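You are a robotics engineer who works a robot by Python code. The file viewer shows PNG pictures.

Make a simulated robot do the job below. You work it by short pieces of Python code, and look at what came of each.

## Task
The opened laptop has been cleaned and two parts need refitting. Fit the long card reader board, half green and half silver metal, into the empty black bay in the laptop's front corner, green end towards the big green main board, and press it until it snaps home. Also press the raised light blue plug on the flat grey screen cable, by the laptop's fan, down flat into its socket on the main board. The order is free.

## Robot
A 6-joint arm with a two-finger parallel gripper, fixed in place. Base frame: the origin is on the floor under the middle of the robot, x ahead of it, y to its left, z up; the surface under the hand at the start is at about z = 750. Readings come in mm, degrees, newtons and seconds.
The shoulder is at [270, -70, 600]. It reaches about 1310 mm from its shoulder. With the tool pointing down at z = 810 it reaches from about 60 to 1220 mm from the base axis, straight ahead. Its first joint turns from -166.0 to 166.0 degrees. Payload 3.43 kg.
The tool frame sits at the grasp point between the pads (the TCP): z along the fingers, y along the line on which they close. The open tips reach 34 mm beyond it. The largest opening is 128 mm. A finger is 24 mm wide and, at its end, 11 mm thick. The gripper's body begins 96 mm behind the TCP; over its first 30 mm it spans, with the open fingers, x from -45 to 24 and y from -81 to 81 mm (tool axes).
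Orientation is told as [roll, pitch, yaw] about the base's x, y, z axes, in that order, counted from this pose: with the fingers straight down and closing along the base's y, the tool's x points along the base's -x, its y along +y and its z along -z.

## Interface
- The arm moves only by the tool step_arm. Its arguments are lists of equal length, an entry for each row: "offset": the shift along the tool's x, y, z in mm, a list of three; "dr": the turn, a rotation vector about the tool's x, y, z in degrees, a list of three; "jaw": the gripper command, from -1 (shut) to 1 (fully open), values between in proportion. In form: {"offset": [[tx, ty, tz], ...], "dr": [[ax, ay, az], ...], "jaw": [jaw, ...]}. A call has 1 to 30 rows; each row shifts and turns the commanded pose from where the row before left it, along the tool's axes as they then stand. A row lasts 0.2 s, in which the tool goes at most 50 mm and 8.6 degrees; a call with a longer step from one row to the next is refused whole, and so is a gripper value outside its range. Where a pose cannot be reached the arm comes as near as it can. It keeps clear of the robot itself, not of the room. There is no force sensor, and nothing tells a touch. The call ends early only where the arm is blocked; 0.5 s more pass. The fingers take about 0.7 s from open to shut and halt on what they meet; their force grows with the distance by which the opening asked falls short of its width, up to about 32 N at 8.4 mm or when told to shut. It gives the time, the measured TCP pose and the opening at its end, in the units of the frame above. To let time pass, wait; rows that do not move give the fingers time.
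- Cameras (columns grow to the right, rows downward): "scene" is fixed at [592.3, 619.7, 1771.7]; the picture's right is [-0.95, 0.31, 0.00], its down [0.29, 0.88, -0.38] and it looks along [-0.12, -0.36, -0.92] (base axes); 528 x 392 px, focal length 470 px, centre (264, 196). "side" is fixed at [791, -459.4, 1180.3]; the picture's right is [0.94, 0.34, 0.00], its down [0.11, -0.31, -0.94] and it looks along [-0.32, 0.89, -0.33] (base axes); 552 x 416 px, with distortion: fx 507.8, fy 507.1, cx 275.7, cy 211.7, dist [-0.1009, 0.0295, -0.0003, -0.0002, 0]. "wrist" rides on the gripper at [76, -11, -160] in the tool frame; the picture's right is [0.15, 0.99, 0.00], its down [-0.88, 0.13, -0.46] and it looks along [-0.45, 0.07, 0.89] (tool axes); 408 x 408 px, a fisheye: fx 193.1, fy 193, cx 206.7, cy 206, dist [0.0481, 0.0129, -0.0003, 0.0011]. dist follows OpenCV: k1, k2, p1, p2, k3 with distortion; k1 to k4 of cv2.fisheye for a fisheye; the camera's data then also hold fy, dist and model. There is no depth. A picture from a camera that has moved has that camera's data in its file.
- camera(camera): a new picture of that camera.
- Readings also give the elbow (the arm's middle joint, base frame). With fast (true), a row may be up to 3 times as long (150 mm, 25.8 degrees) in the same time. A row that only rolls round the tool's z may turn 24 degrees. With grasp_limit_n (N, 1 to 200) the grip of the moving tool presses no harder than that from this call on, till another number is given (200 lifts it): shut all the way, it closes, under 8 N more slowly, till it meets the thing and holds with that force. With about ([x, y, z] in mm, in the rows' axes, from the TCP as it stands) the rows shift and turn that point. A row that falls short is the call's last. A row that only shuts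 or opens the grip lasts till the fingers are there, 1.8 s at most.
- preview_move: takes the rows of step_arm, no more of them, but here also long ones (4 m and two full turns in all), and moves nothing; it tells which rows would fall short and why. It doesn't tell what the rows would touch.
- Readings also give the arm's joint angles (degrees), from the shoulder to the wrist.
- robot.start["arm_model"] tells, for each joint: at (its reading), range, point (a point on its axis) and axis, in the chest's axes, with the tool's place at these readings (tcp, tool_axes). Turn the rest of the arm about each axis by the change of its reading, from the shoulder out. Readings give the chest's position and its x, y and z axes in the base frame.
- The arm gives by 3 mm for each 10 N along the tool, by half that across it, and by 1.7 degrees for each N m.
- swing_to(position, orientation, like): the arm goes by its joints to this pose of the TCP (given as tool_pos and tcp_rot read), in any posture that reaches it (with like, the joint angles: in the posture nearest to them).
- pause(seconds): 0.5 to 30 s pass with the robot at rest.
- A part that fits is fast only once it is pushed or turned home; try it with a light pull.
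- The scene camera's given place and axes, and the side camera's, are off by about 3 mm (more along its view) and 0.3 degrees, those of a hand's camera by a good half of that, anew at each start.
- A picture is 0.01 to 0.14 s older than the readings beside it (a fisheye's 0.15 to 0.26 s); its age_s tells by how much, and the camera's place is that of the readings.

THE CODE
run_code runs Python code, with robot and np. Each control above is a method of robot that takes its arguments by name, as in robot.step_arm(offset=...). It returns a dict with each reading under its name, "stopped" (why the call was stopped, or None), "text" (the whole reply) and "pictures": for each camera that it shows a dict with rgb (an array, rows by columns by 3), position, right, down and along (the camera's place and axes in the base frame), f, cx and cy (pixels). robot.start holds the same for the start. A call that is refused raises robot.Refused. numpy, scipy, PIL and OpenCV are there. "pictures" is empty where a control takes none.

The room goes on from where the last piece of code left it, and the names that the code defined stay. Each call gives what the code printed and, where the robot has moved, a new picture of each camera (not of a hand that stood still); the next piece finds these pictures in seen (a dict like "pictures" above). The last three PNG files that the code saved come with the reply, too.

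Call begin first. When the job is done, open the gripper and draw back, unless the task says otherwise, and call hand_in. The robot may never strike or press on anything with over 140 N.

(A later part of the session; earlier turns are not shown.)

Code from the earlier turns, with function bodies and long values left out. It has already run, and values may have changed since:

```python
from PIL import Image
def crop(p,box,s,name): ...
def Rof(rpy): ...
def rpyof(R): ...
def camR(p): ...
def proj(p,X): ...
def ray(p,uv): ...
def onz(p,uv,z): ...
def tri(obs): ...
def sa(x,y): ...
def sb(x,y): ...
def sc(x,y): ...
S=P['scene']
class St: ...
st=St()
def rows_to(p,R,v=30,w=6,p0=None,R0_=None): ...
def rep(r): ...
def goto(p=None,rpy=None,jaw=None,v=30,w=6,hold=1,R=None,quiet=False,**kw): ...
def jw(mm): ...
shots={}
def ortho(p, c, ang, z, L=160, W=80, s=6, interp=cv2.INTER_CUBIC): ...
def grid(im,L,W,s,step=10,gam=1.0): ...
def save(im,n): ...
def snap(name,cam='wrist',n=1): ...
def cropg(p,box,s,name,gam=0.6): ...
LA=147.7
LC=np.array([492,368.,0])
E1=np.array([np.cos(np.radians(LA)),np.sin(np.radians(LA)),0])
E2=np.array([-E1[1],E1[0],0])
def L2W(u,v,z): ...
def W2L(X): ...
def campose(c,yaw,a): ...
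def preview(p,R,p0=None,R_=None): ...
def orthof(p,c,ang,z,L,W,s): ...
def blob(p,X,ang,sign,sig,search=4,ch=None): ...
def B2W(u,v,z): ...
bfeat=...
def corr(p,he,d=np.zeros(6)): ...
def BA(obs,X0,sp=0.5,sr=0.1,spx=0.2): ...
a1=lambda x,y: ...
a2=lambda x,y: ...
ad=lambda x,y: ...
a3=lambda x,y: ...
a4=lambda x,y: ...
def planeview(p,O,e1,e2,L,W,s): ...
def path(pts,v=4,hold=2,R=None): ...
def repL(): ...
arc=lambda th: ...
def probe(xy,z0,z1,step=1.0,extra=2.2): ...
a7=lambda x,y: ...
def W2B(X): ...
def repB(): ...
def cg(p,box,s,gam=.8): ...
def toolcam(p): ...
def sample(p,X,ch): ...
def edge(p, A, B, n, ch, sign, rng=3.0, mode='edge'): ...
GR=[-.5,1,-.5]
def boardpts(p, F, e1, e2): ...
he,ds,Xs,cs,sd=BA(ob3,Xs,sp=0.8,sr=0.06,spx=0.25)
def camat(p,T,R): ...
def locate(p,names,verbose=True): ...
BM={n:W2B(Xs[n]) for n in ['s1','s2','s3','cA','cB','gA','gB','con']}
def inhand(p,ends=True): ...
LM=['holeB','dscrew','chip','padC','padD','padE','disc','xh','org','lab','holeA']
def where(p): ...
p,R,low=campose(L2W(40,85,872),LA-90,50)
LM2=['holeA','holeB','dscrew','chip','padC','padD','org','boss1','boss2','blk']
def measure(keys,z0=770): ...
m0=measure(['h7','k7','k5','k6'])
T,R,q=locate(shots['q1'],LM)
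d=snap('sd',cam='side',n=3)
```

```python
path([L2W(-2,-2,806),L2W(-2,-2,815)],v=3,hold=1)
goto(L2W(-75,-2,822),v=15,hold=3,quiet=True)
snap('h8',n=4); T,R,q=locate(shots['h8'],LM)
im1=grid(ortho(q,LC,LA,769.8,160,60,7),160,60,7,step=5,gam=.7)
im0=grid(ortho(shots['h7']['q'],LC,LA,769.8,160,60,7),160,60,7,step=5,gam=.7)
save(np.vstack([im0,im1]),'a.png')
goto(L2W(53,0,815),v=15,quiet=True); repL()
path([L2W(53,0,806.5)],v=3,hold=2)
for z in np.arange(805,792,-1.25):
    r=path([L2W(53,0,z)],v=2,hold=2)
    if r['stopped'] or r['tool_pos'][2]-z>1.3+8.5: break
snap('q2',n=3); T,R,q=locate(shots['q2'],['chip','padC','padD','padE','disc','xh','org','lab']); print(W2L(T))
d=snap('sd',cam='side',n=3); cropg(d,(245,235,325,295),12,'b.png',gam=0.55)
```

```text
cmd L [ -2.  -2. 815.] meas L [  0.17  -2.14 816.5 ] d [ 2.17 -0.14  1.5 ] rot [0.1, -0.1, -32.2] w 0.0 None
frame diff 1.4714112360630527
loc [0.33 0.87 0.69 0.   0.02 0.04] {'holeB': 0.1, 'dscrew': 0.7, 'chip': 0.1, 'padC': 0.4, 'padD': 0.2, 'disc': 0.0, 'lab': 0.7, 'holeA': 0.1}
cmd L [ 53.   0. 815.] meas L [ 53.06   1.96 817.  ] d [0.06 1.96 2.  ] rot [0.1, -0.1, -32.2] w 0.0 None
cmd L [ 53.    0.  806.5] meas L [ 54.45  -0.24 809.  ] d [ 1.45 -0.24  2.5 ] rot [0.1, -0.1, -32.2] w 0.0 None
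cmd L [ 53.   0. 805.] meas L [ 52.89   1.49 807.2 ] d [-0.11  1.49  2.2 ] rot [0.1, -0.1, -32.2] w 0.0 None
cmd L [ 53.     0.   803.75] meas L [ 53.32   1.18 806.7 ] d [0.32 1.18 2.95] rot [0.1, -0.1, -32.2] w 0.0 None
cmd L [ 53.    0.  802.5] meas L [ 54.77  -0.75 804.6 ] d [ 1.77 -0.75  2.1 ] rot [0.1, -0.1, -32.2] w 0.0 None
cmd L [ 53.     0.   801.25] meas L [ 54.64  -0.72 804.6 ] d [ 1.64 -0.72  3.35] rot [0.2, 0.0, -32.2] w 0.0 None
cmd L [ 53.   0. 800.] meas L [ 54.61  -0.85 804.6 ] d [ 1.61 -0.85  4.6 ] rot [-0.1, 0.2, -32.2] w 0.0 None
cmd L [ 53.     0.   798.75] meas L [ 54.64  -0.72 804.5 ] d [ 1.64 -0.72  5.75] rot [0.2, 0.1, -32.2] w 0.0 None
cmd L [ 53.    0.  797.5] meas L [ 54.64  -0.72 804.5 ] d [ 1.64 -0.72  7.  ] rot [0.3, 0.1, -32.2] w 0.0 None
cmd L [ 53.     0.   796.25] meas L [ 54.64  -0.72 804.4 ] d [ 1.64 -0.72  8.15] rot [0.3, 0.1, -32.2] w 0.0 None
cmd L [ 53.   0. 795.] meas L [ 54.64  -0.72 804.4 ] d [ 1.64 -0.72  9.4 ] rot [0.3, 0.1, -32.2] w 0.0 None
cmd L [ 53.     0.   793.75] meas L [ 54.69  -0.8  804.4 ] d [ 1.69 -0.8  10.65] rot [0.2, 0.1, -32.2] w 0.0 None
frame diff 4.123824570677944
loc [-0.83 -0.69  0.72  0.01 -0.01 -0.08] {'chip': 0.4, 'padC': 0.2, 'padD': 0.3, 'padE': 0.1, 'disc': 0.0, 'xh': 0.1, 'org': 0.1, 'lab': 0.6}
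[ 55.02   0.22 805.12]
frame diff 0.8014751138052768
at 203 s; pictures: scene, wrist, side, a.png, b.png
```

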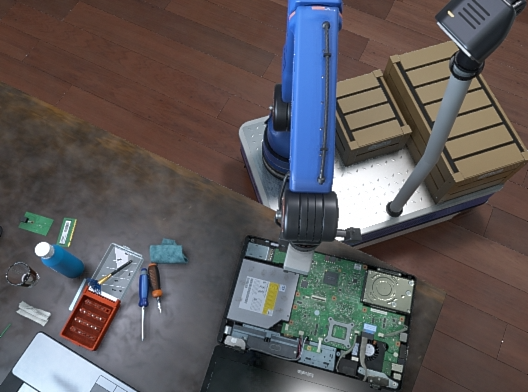

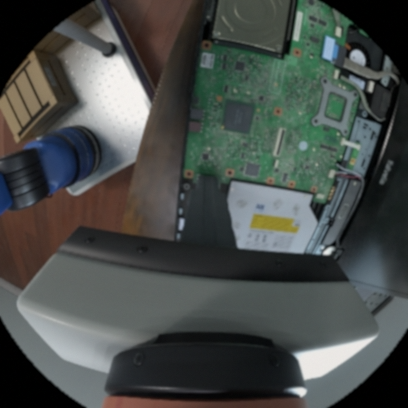

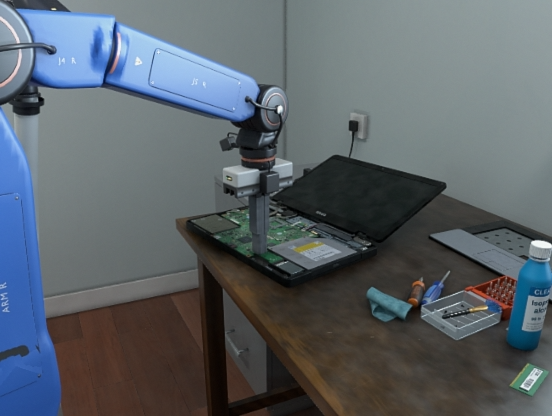

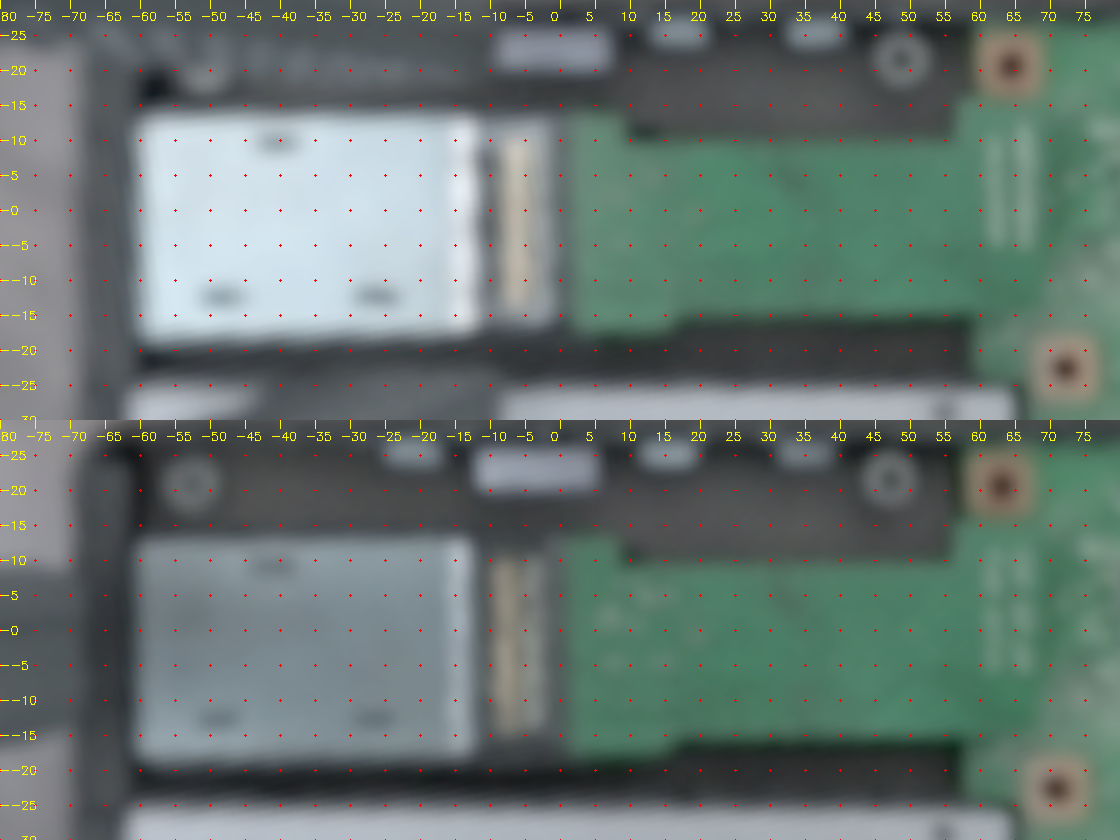

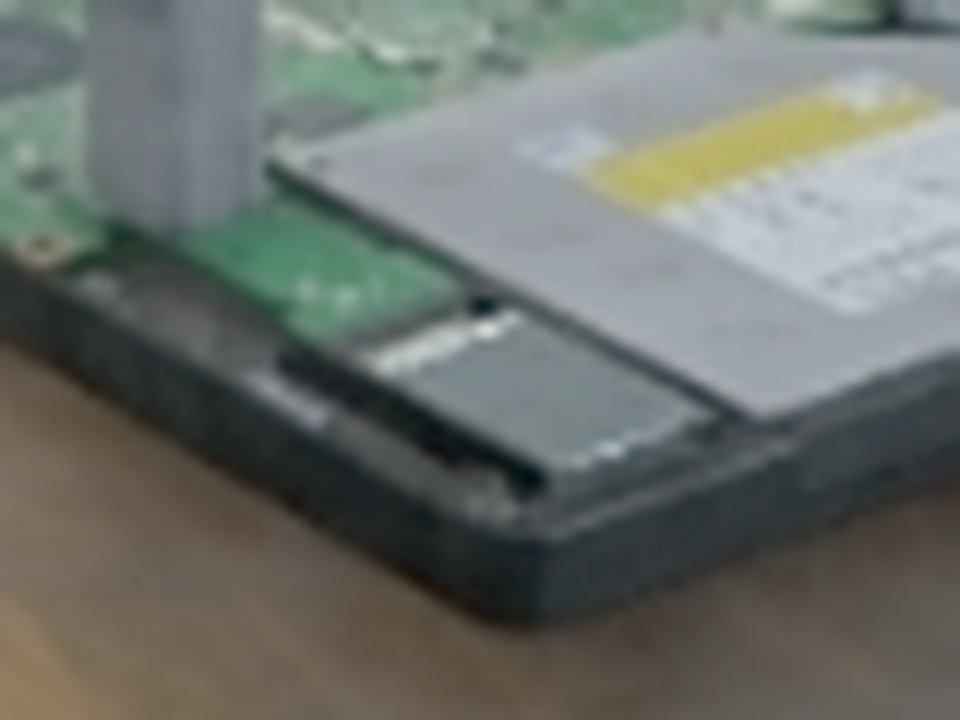

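```python
path([L2W(53,0,805),L2W(53,0,815)],v=3,hold=1)
def survey(tag):
    goto(L2W(-75,-2,825),[-0.1,0.1,LA-180],v=15,hold=3,quiet=True); snap('h'+tag,n=4)
    goto(L2W(-60,-2,870),v=20,quiet=True)
    goto(L2W(0,-40,890),[0,0,LA-90],w=8,quiet=True)
    goto(L2W(0,-60,825),hold=3,quiet=True); snap(tag+'7',n=4)
    goto(L2W(0,-60,880),quiet=True)
    p,R,low=campose(L2W(-30,75,872),LA-90,50)
    goto(p+[0,0,50],R=R,quiet=True); goto(p,v=20,hold=3,quiet=True); snap(tag+'5',n=4)
    p,R,low=campose(L2W(40,85,872),LA-90,50)
    goto(p,v=20,hold=3,quiet=True); snap(tag+'6',n=4)
    return measure(['h'+tag,tag+'7',tag+'5',tag+'6'])
m1=survey('m')
for n in m0: print(n,m1[n]-m0[n])
ims=[grid(ortho(shots[k]['q'],LC,LA,769.8,160,50,8),160,50,8,step=5,gam=.6) for k in('k6','m6','k5','m5')]
save(np.vstack(ims),'a.png')
```

```text
cmd L [ 53.   0. 815.] meas L [ 56.27   1.38 817.1 ] d [3.27 1.38 2.1 ] rot [0.1, 0.0, -32.2] w 0.0 None
frame diff 5.746193371139306
frame diff 7.004068947840574
frame diff 7.2267256984493145
frame diff 5.938032647699603
s1 [-40.6    8.94 770.5 ] 0.4
s2 [-48.41 -12.58 770.91] 0.3
s3 [-26.5  -12.44 770.71] 0.3
con_u [ 64.09   2.61 769.88] 0.4
notch [ 56.26   9.51 769.68] 0.1
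s1 [-0.31 -0.22  0.2 ]
s2 [-0.34 -0.04  0.44]
s3 [-0.35 -0.05  0.4 ]
con_u [-0.34 -0.27  0.06]
notch [-0.35 -0.22  0.25]
at 219 s; pictures: scene, wrist, side, a.png
```

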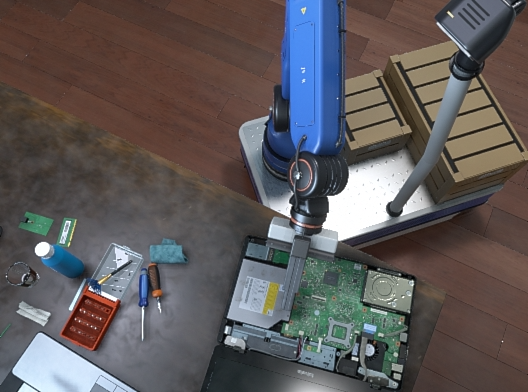

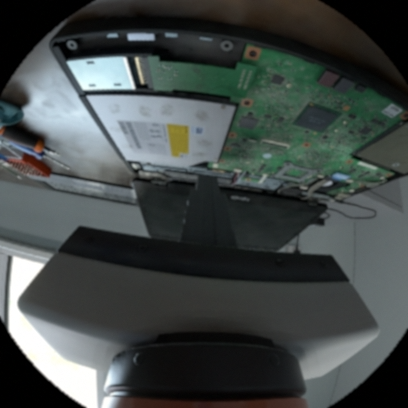

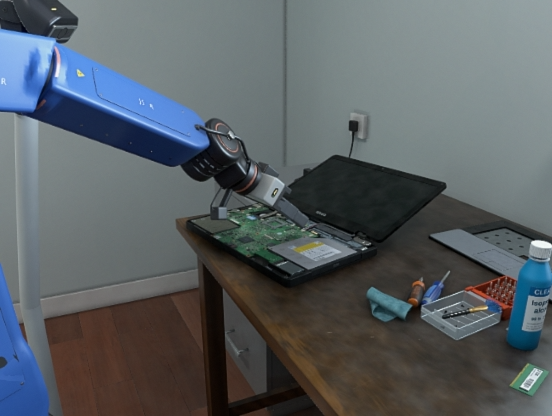

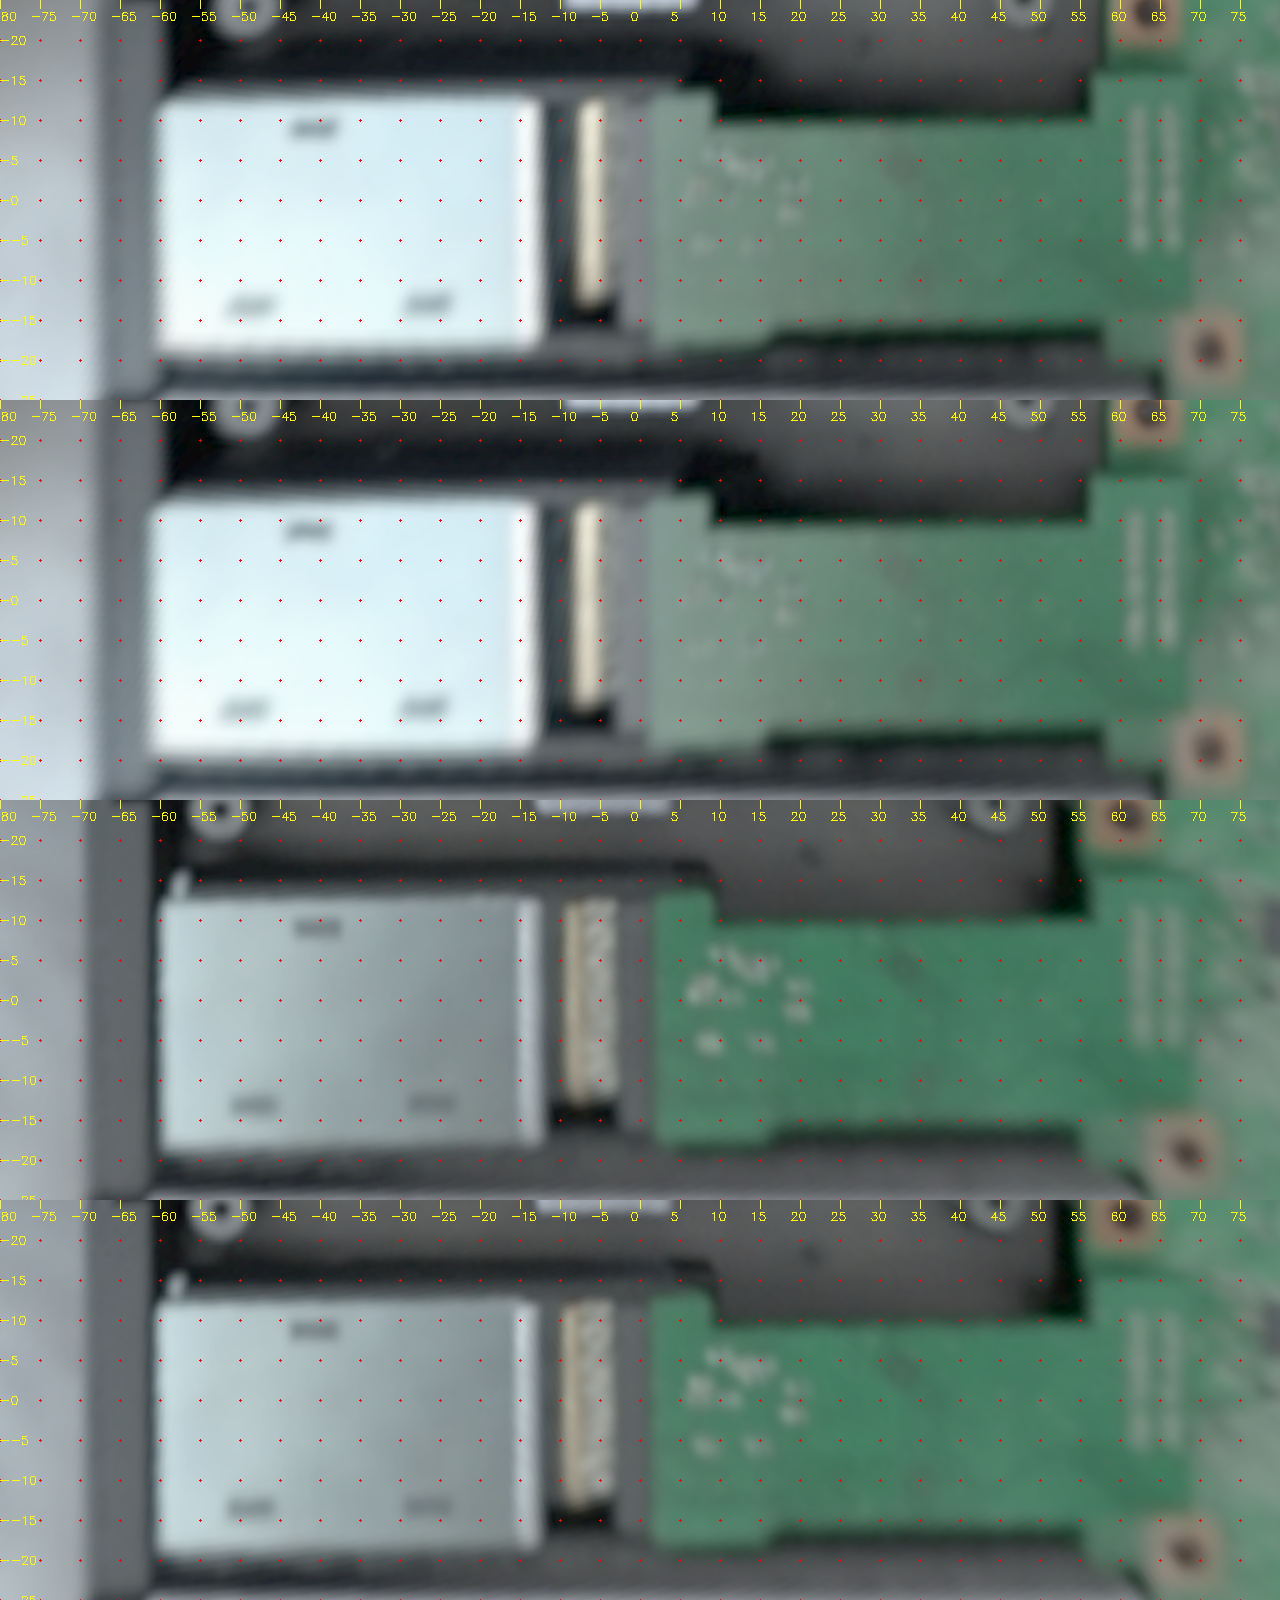

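```python
goto(st.p+[0,0,60],quiet=True)
goto(L2W(0,-40,890),[0,0,LA-90],w=8,quiet=True)
goto(L2W(-22,-2.2,870),[-0.1,0.1,LA-180+0.1],w=8,quiet=True,jaw=jw(39))
goto(L2W(-22,-2.2,815),v=15,quiet=True); repL()
path([L2W(-22,-2.2,807)],v=3,hold=3)
snap('t0',n=3); T,R,q=locate(shots['t0'],LM); print(W2L(T),rpyof(R))
dv=-2.3-W2L(T)[1]
for z in (805,803.8,802.8):
    path([L2W(-22,-2.2+dv,z)],v=1.5,hold=3)
    snap('t1',n=3); T,R,q=locate(shots['t1'],LM,False); print(W2L(T))
d=snap('sd',cam='side',n=3); cropg(d,(245,235,325,295),12,'b.png',gam=0.55)
```

```text
cmd L [-22.   -2.2 815. ] meas L [-19.83  -2.13 816.9 ] d [2.17 0.07 1.9 ] rot [-0.2, 0.2, -32.2] w 39.1 None
cmd L [-22.   -2.2 807. ] meas L [-20.56  -2.47 808.4 ] d [ 1.44 -0.27  1.4 ] rot [-0.2, 0.2, -32.2] w 39.1 None
frame diff 1.4705682109445086
loc [ 0.18 -0.13  0.72 -0.02  0.03 -0.01] {'holeB': 0.2, 'dscrew': 0.7, 'chip': 0.2, 'padC': 0.4, 'padD': 0.3, 'padE': 0.0, 'disc': 0.0, 'xh': 0.1, 'org': 0.0, 'lab': 0.7, 'holeA': 0.1}
[-20.78  -2.46 809.12] [ -0.23   0.22 -32.21]
cmd L [-22.    -2.04 805.  ] meas L [-20.18  -1.4  806.  ] d [1.82 0.65 1.  ] rot [-0.2, 0.2, -32.2] w 39.1 None
frame diff 3.6790457195950275
[-20.39  -2.63 807.45]
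cmd L [-22.    -2.04 803.8 ] meas L [-20.08  -1.93 803.8 ] d [1.92 0.12 0.  ] rot [-0.2, 0.2, -32.2] w 39.1 None
frame diff 8.71879405356914
[-20.9   -2.46 805.74]
cmd L [-22.    -2.04 802.8 ] meas L [-20.89  -2.32 805.2 ] d [ 1.11 -0.28  2.4 ] rot [-0.2, 0.2, -32.2] w 39.1 None
frame diff 11.129515490836857
[-21.35  -2.23 805.05]
frame diff 0.800779798402081
at 230 s; pictures: scene, wrist, side, b.png
```

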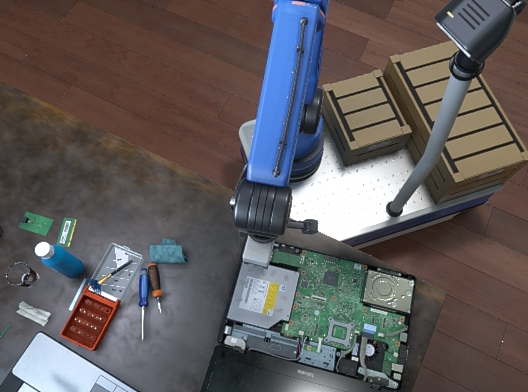

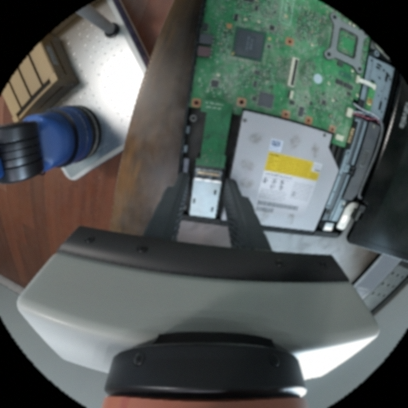

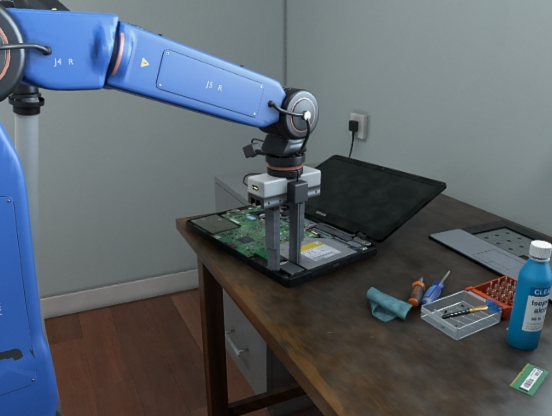

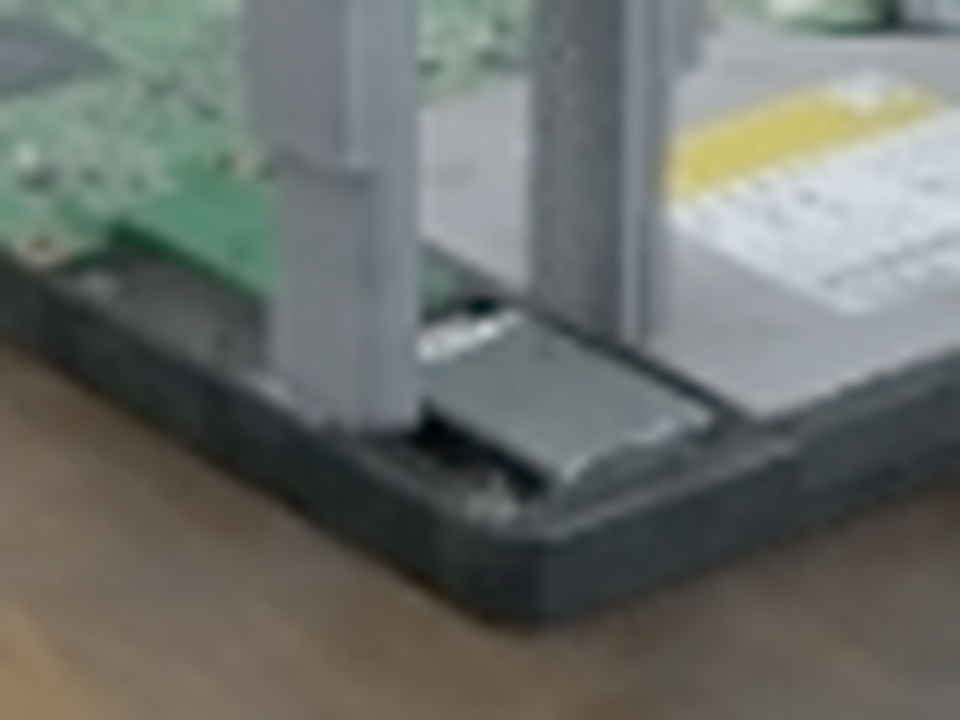

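```python
path([L2W(-22,-2.2+dv,802.1)],v=1.5,hold=3)
st.jaw=jw(29)
r=robot.step_arm(offset=[[0,0,0]]*12,dr=[[0,0,0]]*12,jaw=[st.jaw]*12,grasp_limit_n=3); st.last=r; repL()
def slots(k):
    T,R,q=locate(shots[k],LM,False); o=[]
    for n,(X,sg,sig,ch) in bfeat.items():
        uv=blob(q,L2W(*m1[n]),LA,sg,sig,3.5,ch); o.append(W2L(onz(q,uv,m1[n][2]))-m1[n])
    print('   TCP',W2L(T),'slot shift',np.mean(o,0)[:2])
snap('t2',n=3); slots('t2'); sA=snap('sdA',cam='side',n=3)
for z in (803.5,805,806.5):
    path([L2W(-22,-2.2+dv,z)],v=0.75,hold=3); snap('t3',n=3); slots('t3')
sB=snap('sdB',cam='side',n=3)
save(np.hstack([cg(s,(255,240,315,290),11,.55) for s in(sA,sB)]),'a.png')
```

```text
cmd L [-22.    -2.04 802.1 ] meas L [-20.32  -2.67 804.6 ] d [ 1.68 -0.63  2.5 ] rot [-0.2, 0.2, -32.2] w 39.1 None
cmd L [-22.    -2.04 802.1 ] meas L [-20.31  -2.31 804.3 ] d [ 1.69 -0.27  2.2 ] rot [0.1, 0.3, -32.1] w 33.7 None
frame diff 1.2596577438164809
   TCP [-20.76  -2.33 804.11] slot shift [ 0.01 -0.04]
frame diff 0.8001033537718321
cmd L [-22.    -2.04 803.5 ] meas L [-20.74  -1.63 804.3 ] d [1.26 0.41 0.8 ] rot [0.1, 0.3, -32.1] w 33.7 None
frame diff 0.8256259611687813
   TCP [-21.33  -2.32 805.24] slot shift [ 0.28 -0.03]
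cmd L [-22.    -2.04 805.  ] meas L [-21.35  -3.09 806.2 ] d [ 0.65 -1.05  1.2 ] rot [0.1, -0.3, -32.1] w 28.3 None
frame diff 10.700417707932846
   TCP [-21.37  -2.55 807.19] slot shift [-0.23 -0.09]
cmd L [-22.    -2.04 806.5 ] meas L [-20.45  -1.33 808.2 ] d [1.55 0.71 1.7 ] rot [0.0, -0.2, -32.1] w 29.0 None
frame diff 0.8236795943867743
   TCP [-20.91  -1.92 809.28] slot shift [-0.14 -0.02]
frame diff 0.7998594853214418
at 238 s; pictures: scene, wrist, side, a.png
```

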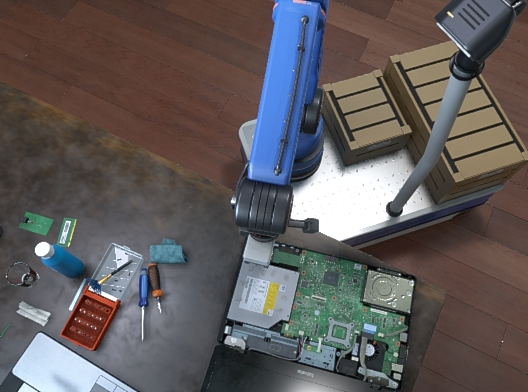

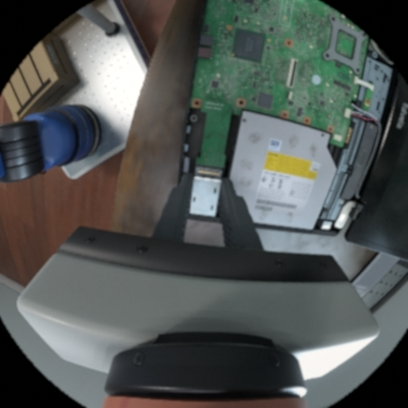

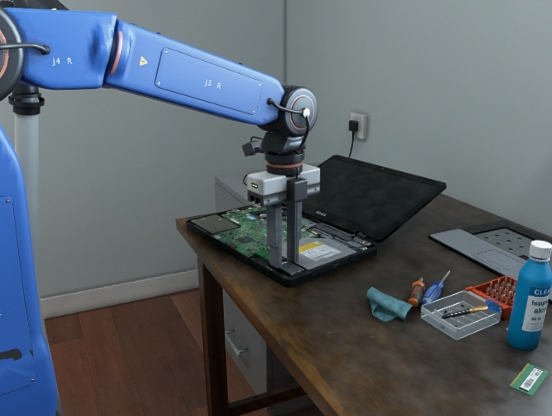

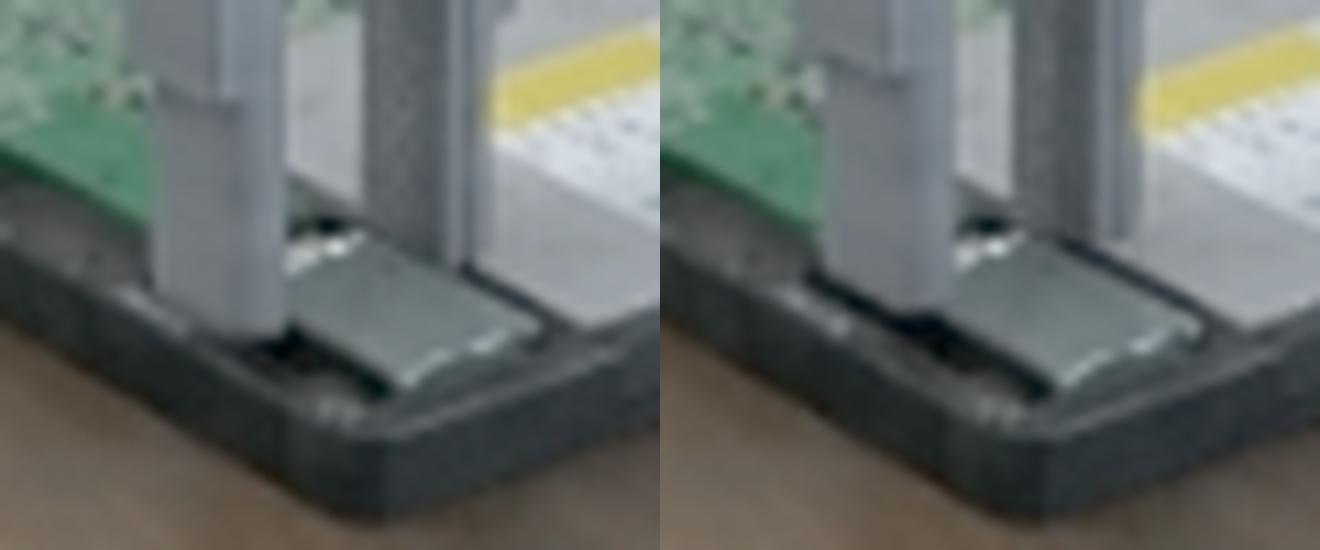

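```python
path([L2W(-22,-2.2,818)],v=4,hold=1)
st.jaw=-1
r=robot.step_arm(offset=[[0,0,0]]*5,dr=[[0,0,0]]*5,jaw=[-1]*5,grasp_limit_n=200); st.last=r
for u in (-36,15):
    goto(L2W(u,-2.2,816),v=12,quiet=True)
    path([L2W(u,-2.2,806)],v=3,hold=1)
    for z in (803.5,801,798.5,796): r=path([L2W(u,-2.2,z)],v=1.3,hold=2)
    path([L2W(u,-2.2,806),L2W(u,-2.2,816)],v=3,hold=1)
m2=survey('n')
for n in m0: print(n,m2[n]-m1[n])
ims=[grid(ortho(shots[k]['q'],LC,LA,770,160,70,7),160,70,7,gam=.6) for k in('hn','n7')]
save(np.vstack(ims),'a.png')
# oblique look at the plug
goto(st.p+[0,0,50],quiet=True)
p,R,low=campose(L2W(230,-20,872),LA-90,45); print(W2L(p),low,W2L(p+R@[0,0,34])); preview(p+[0,0,40],R)
```

```text
cmd L [-22.   -2.2 818. ] meas L [-20.87  -1.6  818.6 ] d [1.13 0.6  0.6 ] rot [0.0, -0.2, -32.1] w 29.0 None
cmd L [-36.   -2.2 806. ] meas L [-35.12  -2.09 808.  ] d [0.88 0.11 2.  ] rot [0.0, -0.2, -32.1] w 0.0 None
cmd L [-36.   -2.2 803.5] meas L [-34.61  -1.77 806.3 ] d [1.39 0.43 2.8 ] rot [0.0, -0.2, -32.1] w 0.0 None
cmd L [-36.   -2.2 801. ] meas L [-34.66  -0.38 806.  ] d [1.34 1.82 5.  ] rot [0.0, -0.1, -32.1] w 0.0 None
cmd L [-36.   -2.2 798.5] meas L [-34.74  -0.43 806.  ] d [1.26 1.77 7.5 ] rot [0.0, -0.1, -32.1] w 0.0 None
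cmd L [-36.   -2.2 796. ] meas L [-34.74  -0.43 806.  ] d [ 1.26  1.77 10.  ] rot [0.1, -0.1, -32.1] w 0.0 None
cmd L [-36.   -2.2 816. ] meas L [-34.33  -1.47 818.6 ] d [1.67 0.73 2.6 ] rot [0.0, -0.2, -32.1] w 0.0 None
cmd L [ 15.   -2.2 806. ] meas L [ 17.12  -0.89 808.3 ] d [2.12 1.31 2.3 ] rot [-0.1, -0.1, -32.0] w 0.0 None
cmd L [ 15.   -2.2 803.5] meas L [ 16.72  -2.68 806.7 ] d [ 1.72 -0.48  3.2 ] rot [-0.1, -0.1, -32.0] w 0.0 None
cmd L [ 15.   -2.2 801. ] meas L [ 16.26  -0.84 805.7 ] d [1.26 1.36 4.7 ] rot [-0.1, 0.1, -32.1] w 0.0 None
cmd L [ 15.   -2.2 798.5] meas L [ 16.32  -0.92 805.7 ] d [1.32 1.28 7.2 ] rot [0.0, 0.0, -32.1] w 0.0 None
cmd L [ 15.   -2.2 796. ] meas L [ 16.23  -0.98 805.6 ] d [1.23 1.22 9.6 ] rot [0.0, 0.2, -32.1] w 0.0 None
cmd L [ 15.   -2.2 816. ] meas L [ 17.16  -1.69 819.4 ] d [2.16 0.51 3.4 ] rot [0.0, 0.0, -32.1] w 0.0 None
frame diff 2.8939950980392157
frame diff 2.239645408817122
frame diff 2.185167163270537
frame diff 2.902551502627195
s1 [-40.75   8.89 770.47] 0.1
s2 [-48.45 -12.67 770.76] 0.2
s3 [-26.53 -12.53 770.63] 0.4
con_u [ 64.09   2.61 769.84] 0.4
notch [ 56.31   9.49 769.55] 0.1
s1 [-0.15 -0.04 -0.04]
s2 [-0.05 -0.08 -0.14]
s3 [-0.03 -0.09 -0.09]
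con_u [-0.01  0.01 -0.04]
notch [ 0.05 -0.02 -0.14]
[ 241.   -186.88  812.6 ] 780.0761184457488 [ 241.   -210.92  788.56]
every row is in reach
at 271 s; pictures: scene, wrist, side, a.png
```

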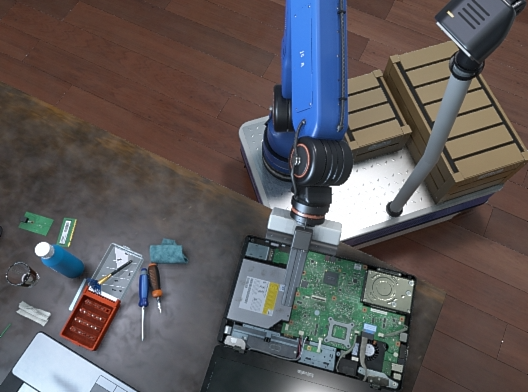

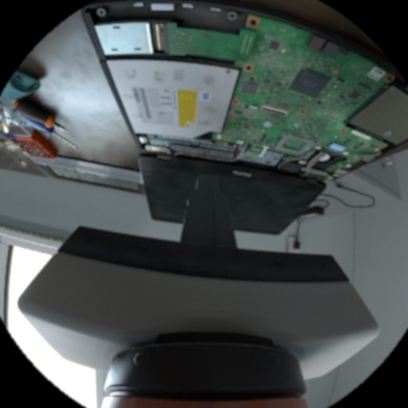

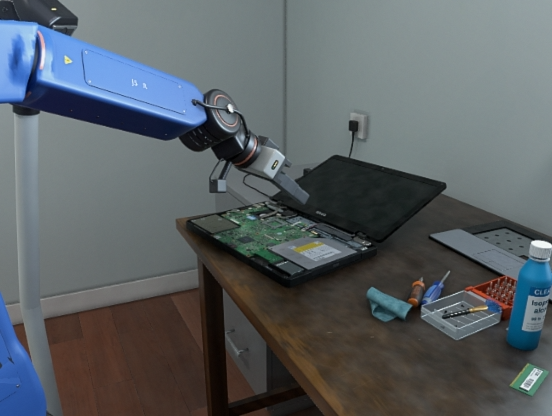

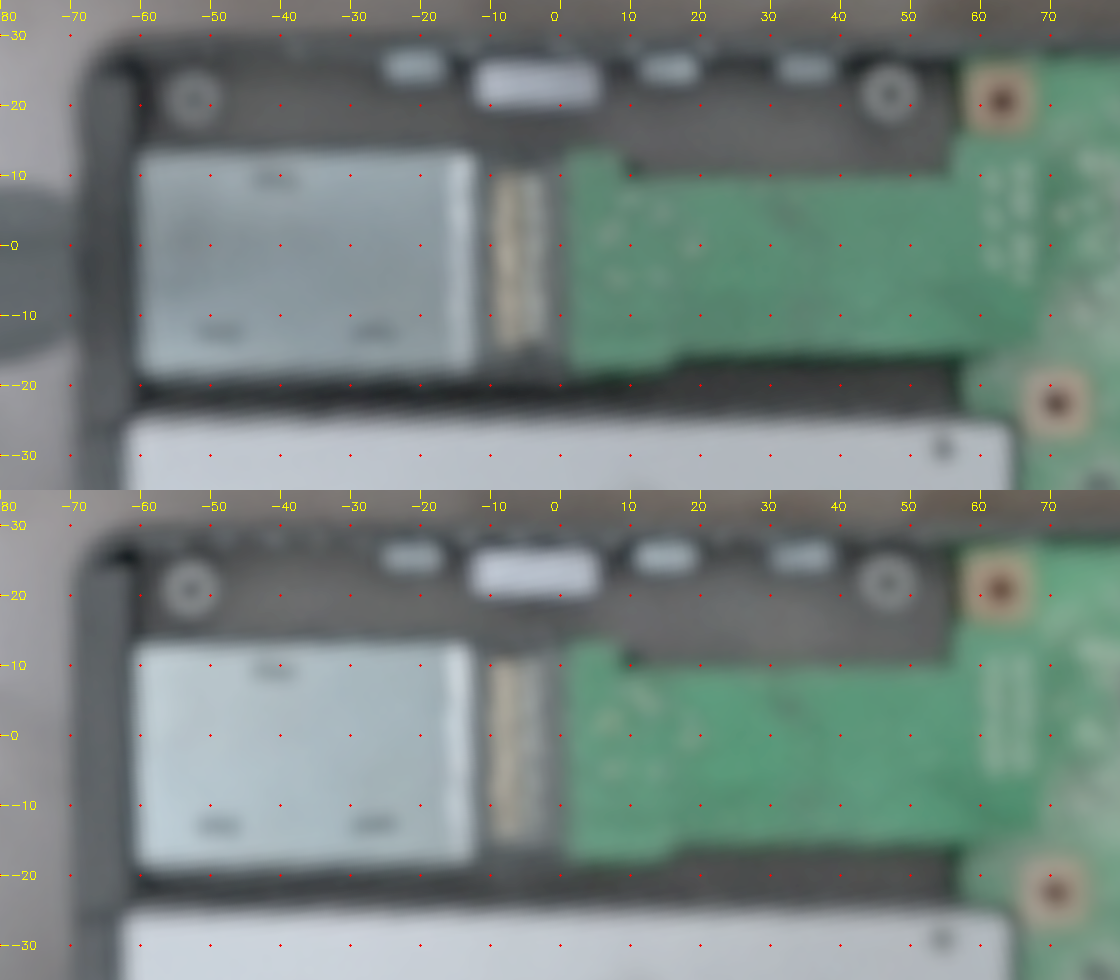

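```python
goto(L2W(40,-60,900),[0,0,LA-90],w=8,quiet=True)
goto(L2W(200,-90,900),[0,0,LA],w=8,quiet=True)
p,R,low=campose(L2W(140,-108,885),LA,50); print(W2L(p),low,W2L(p+R@[0,0,34])); preview(p+[0,0,50],R)
goto(p+[0,0,50],R=R); goto(p,v=15,hold=3); snap('pf',n=4)
cropg(shots['pf'],(110,10,290,150),7,'a.png',gam=0.7)
goto(p+[0,0,60],quiet=True); goto(L2W(230,-140,900),[0,0,LA],w=8,quiet=True)
goto(L2W(230,-155,900),[0,0,LA-90],w=8,quiet=True,jaw=1); goto(L2W(230,-150,850),hold=3); snap('pg',n=4)
cropg(shots['pg'],(150,100,270,220),7,'b.png',gam=0.8)
```

```text
[311.42 -97.   840.37] 809.326048080426 [337.46 -97.   818.52]
every row is in reach
t 278.4 pos [280.0, 615.2, 894.6] rot [-0.4, -50.0, 147.9] w 0.0 | meas-cmd [-0.6  -1.2   4.23] stop None
t 279.9 pos [279.6, 615.5, 843.1] rot [-0.4, -50.0, 147.9] w 0.0 | meas-cmd [-1.   -0.9   2.73] stop None
frame diff 3.9858327726515443
t 287.0 pos [377.3, 617.8, 853.0] rot [-0.1, -0.4, 57.8] w 128.0 | meas-cmd [-0.44  0.11  3.  ] stop None
frame diff 4.604328863898501
at 287 s; pictures: scene, wrist, side, a.png, b.png
```

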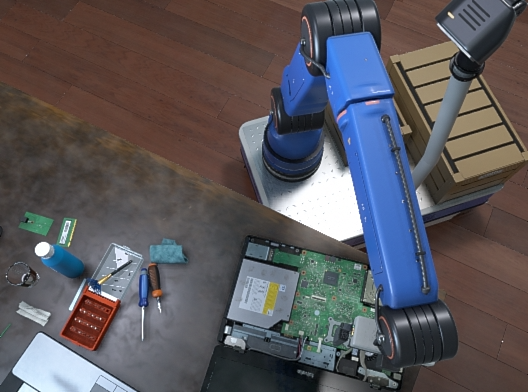

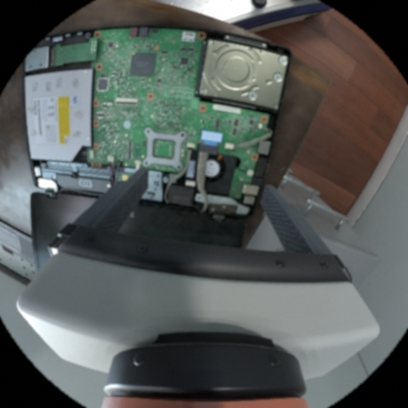

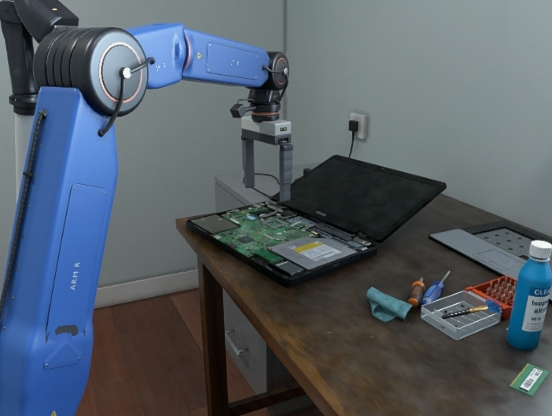

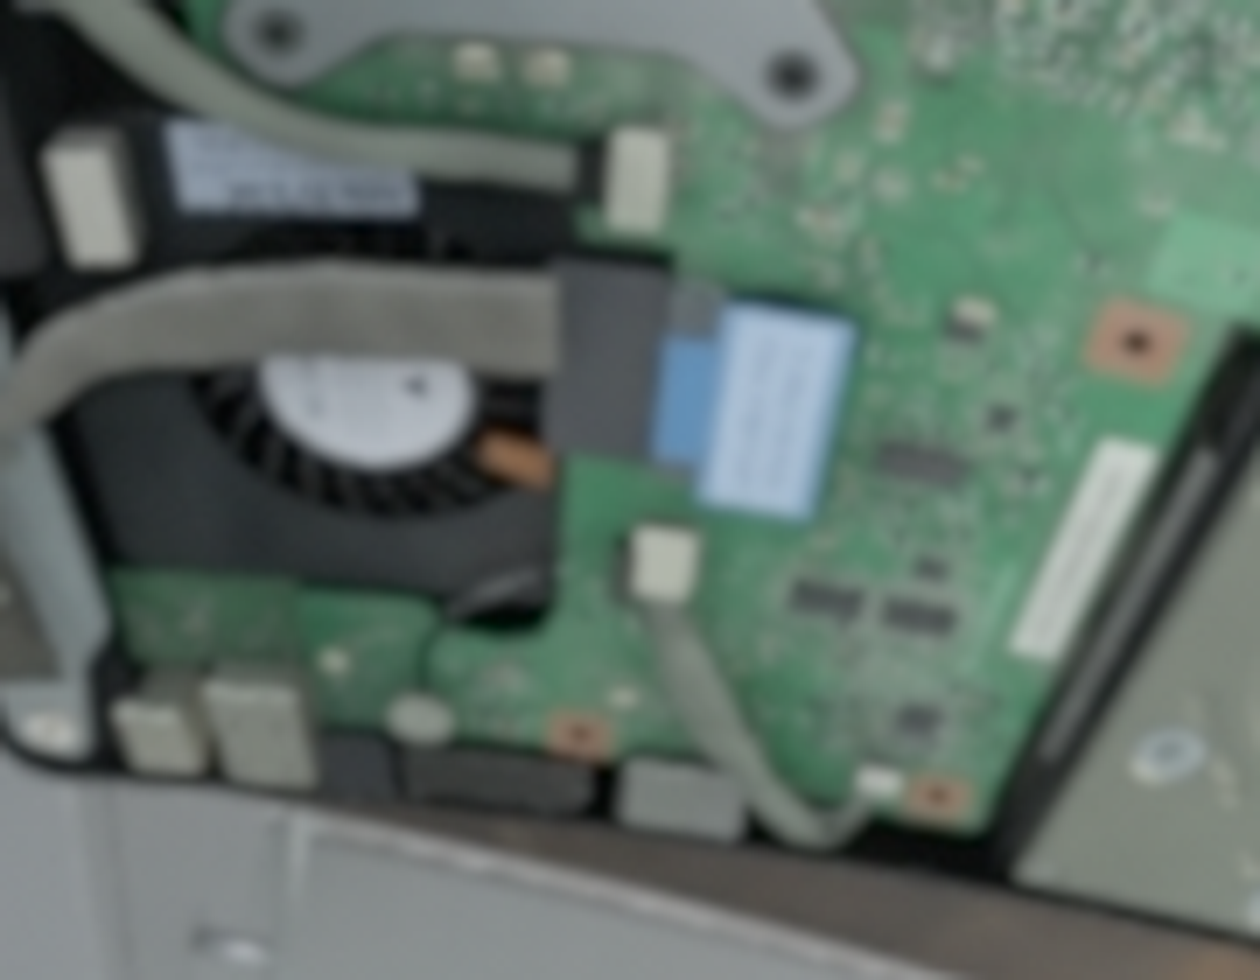

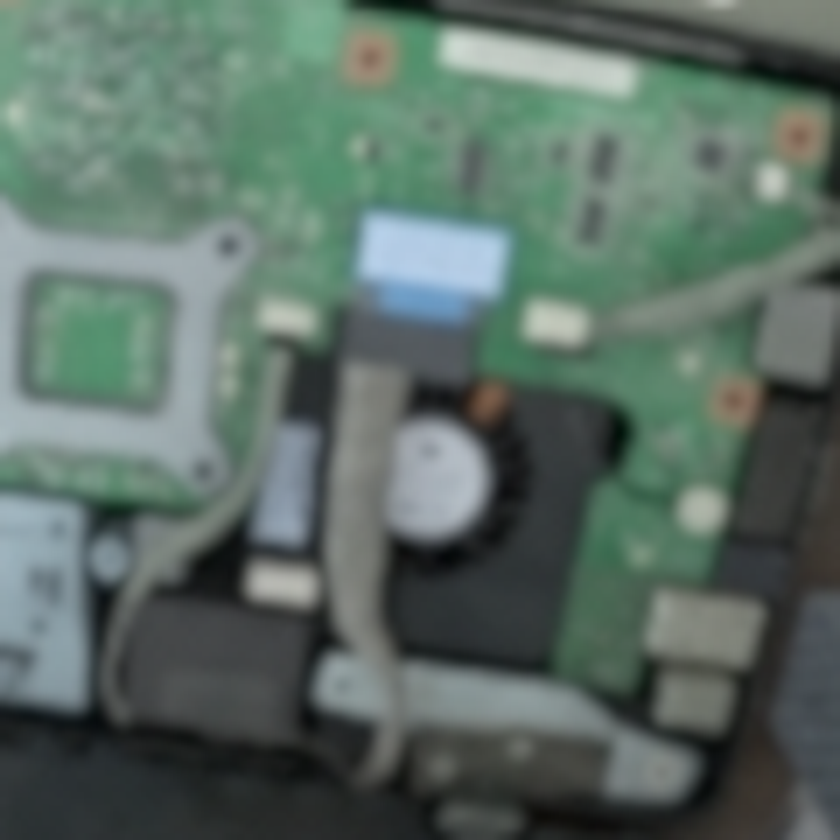

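```python
qf=corr(shots['pf'],he); qg=corr(shots['pg'],he)
af=lambda x,y:(110+x/7-.5,10+y/7-.5); ag=lambda x,y:(150+x/7-.5,100+y/7-.5)
for n,a,b in [('plug front -u',(859,318),(364,209)),('plug front +u',(812,520),(512,230)),('dark blue',(688,402),(423,301)),('board pad',(1135,341),(369,58)),('board pad2',(580,735),(735,400))]:
    X,e=tri([(qf,af(*a)),(qg,ag(*b))]); print(n,W2L(X),e)
goto(L2W(230,-140,1000),v=30,quiet=True)
goto([670,42,1036],[0,0,0],v=35,w=6,hold=3)
robot.pause(seconds=3)
s=snap('sf',cam='scene',n=2)
save(np.hstack([np.array(Image.fromarray(x['rgb']).crop((200,220,440,392)).resize((720,516),Image.LANCZOS)) for x in (S,s)]),'a.png')
```

```text
plug front -u [217.64 -95.33 766.95] [array([ 0.4, -0. ]), array([0. , 0.2])]
plug front +u [244.65 -95.08 767.46] [array([ 0.6, -0. ]), array([0. , 0.4])]
dark blue [ 230.7  -110.43  767.98] [array([ 0.4, -0. ]), array([0. , 0.2])]
board pad [214.63 -68.29 764.11] [array([ 0.6, -0. ]), array([0.1, 0.3])]
board pad2 [ 293.01 -119.81  764.72] [array([ 0.5, -0. ]), array([-0. ,  0.4])]
t 293.8 pos [669.7, 42.3, 1036.8] rot [0.2, -0.2, -0.1] w 128.0 | meas-cmd [-0.3  0.3  0.8] stop None
frame diff 0.7942466759431045
at 297 s; pictures: scene, wrist, side, a.png
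```

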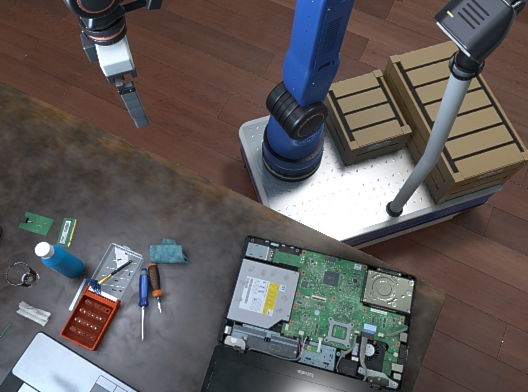

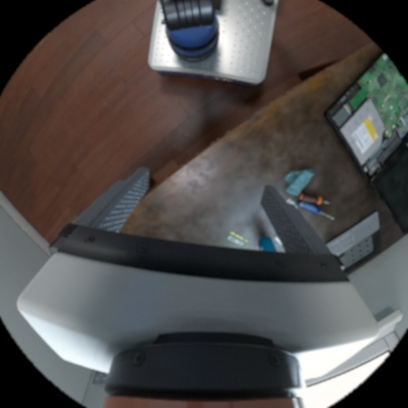

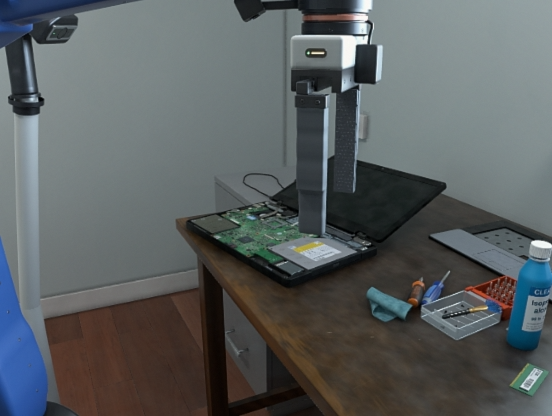

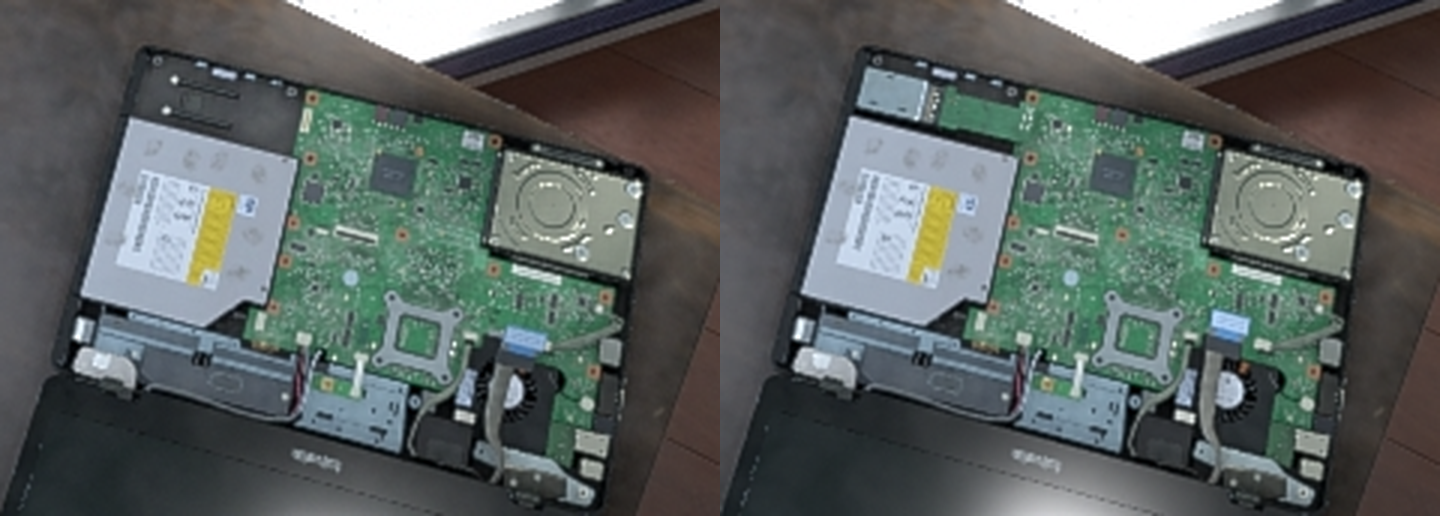

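Request:
hand_in()

```text
Handed in.
```

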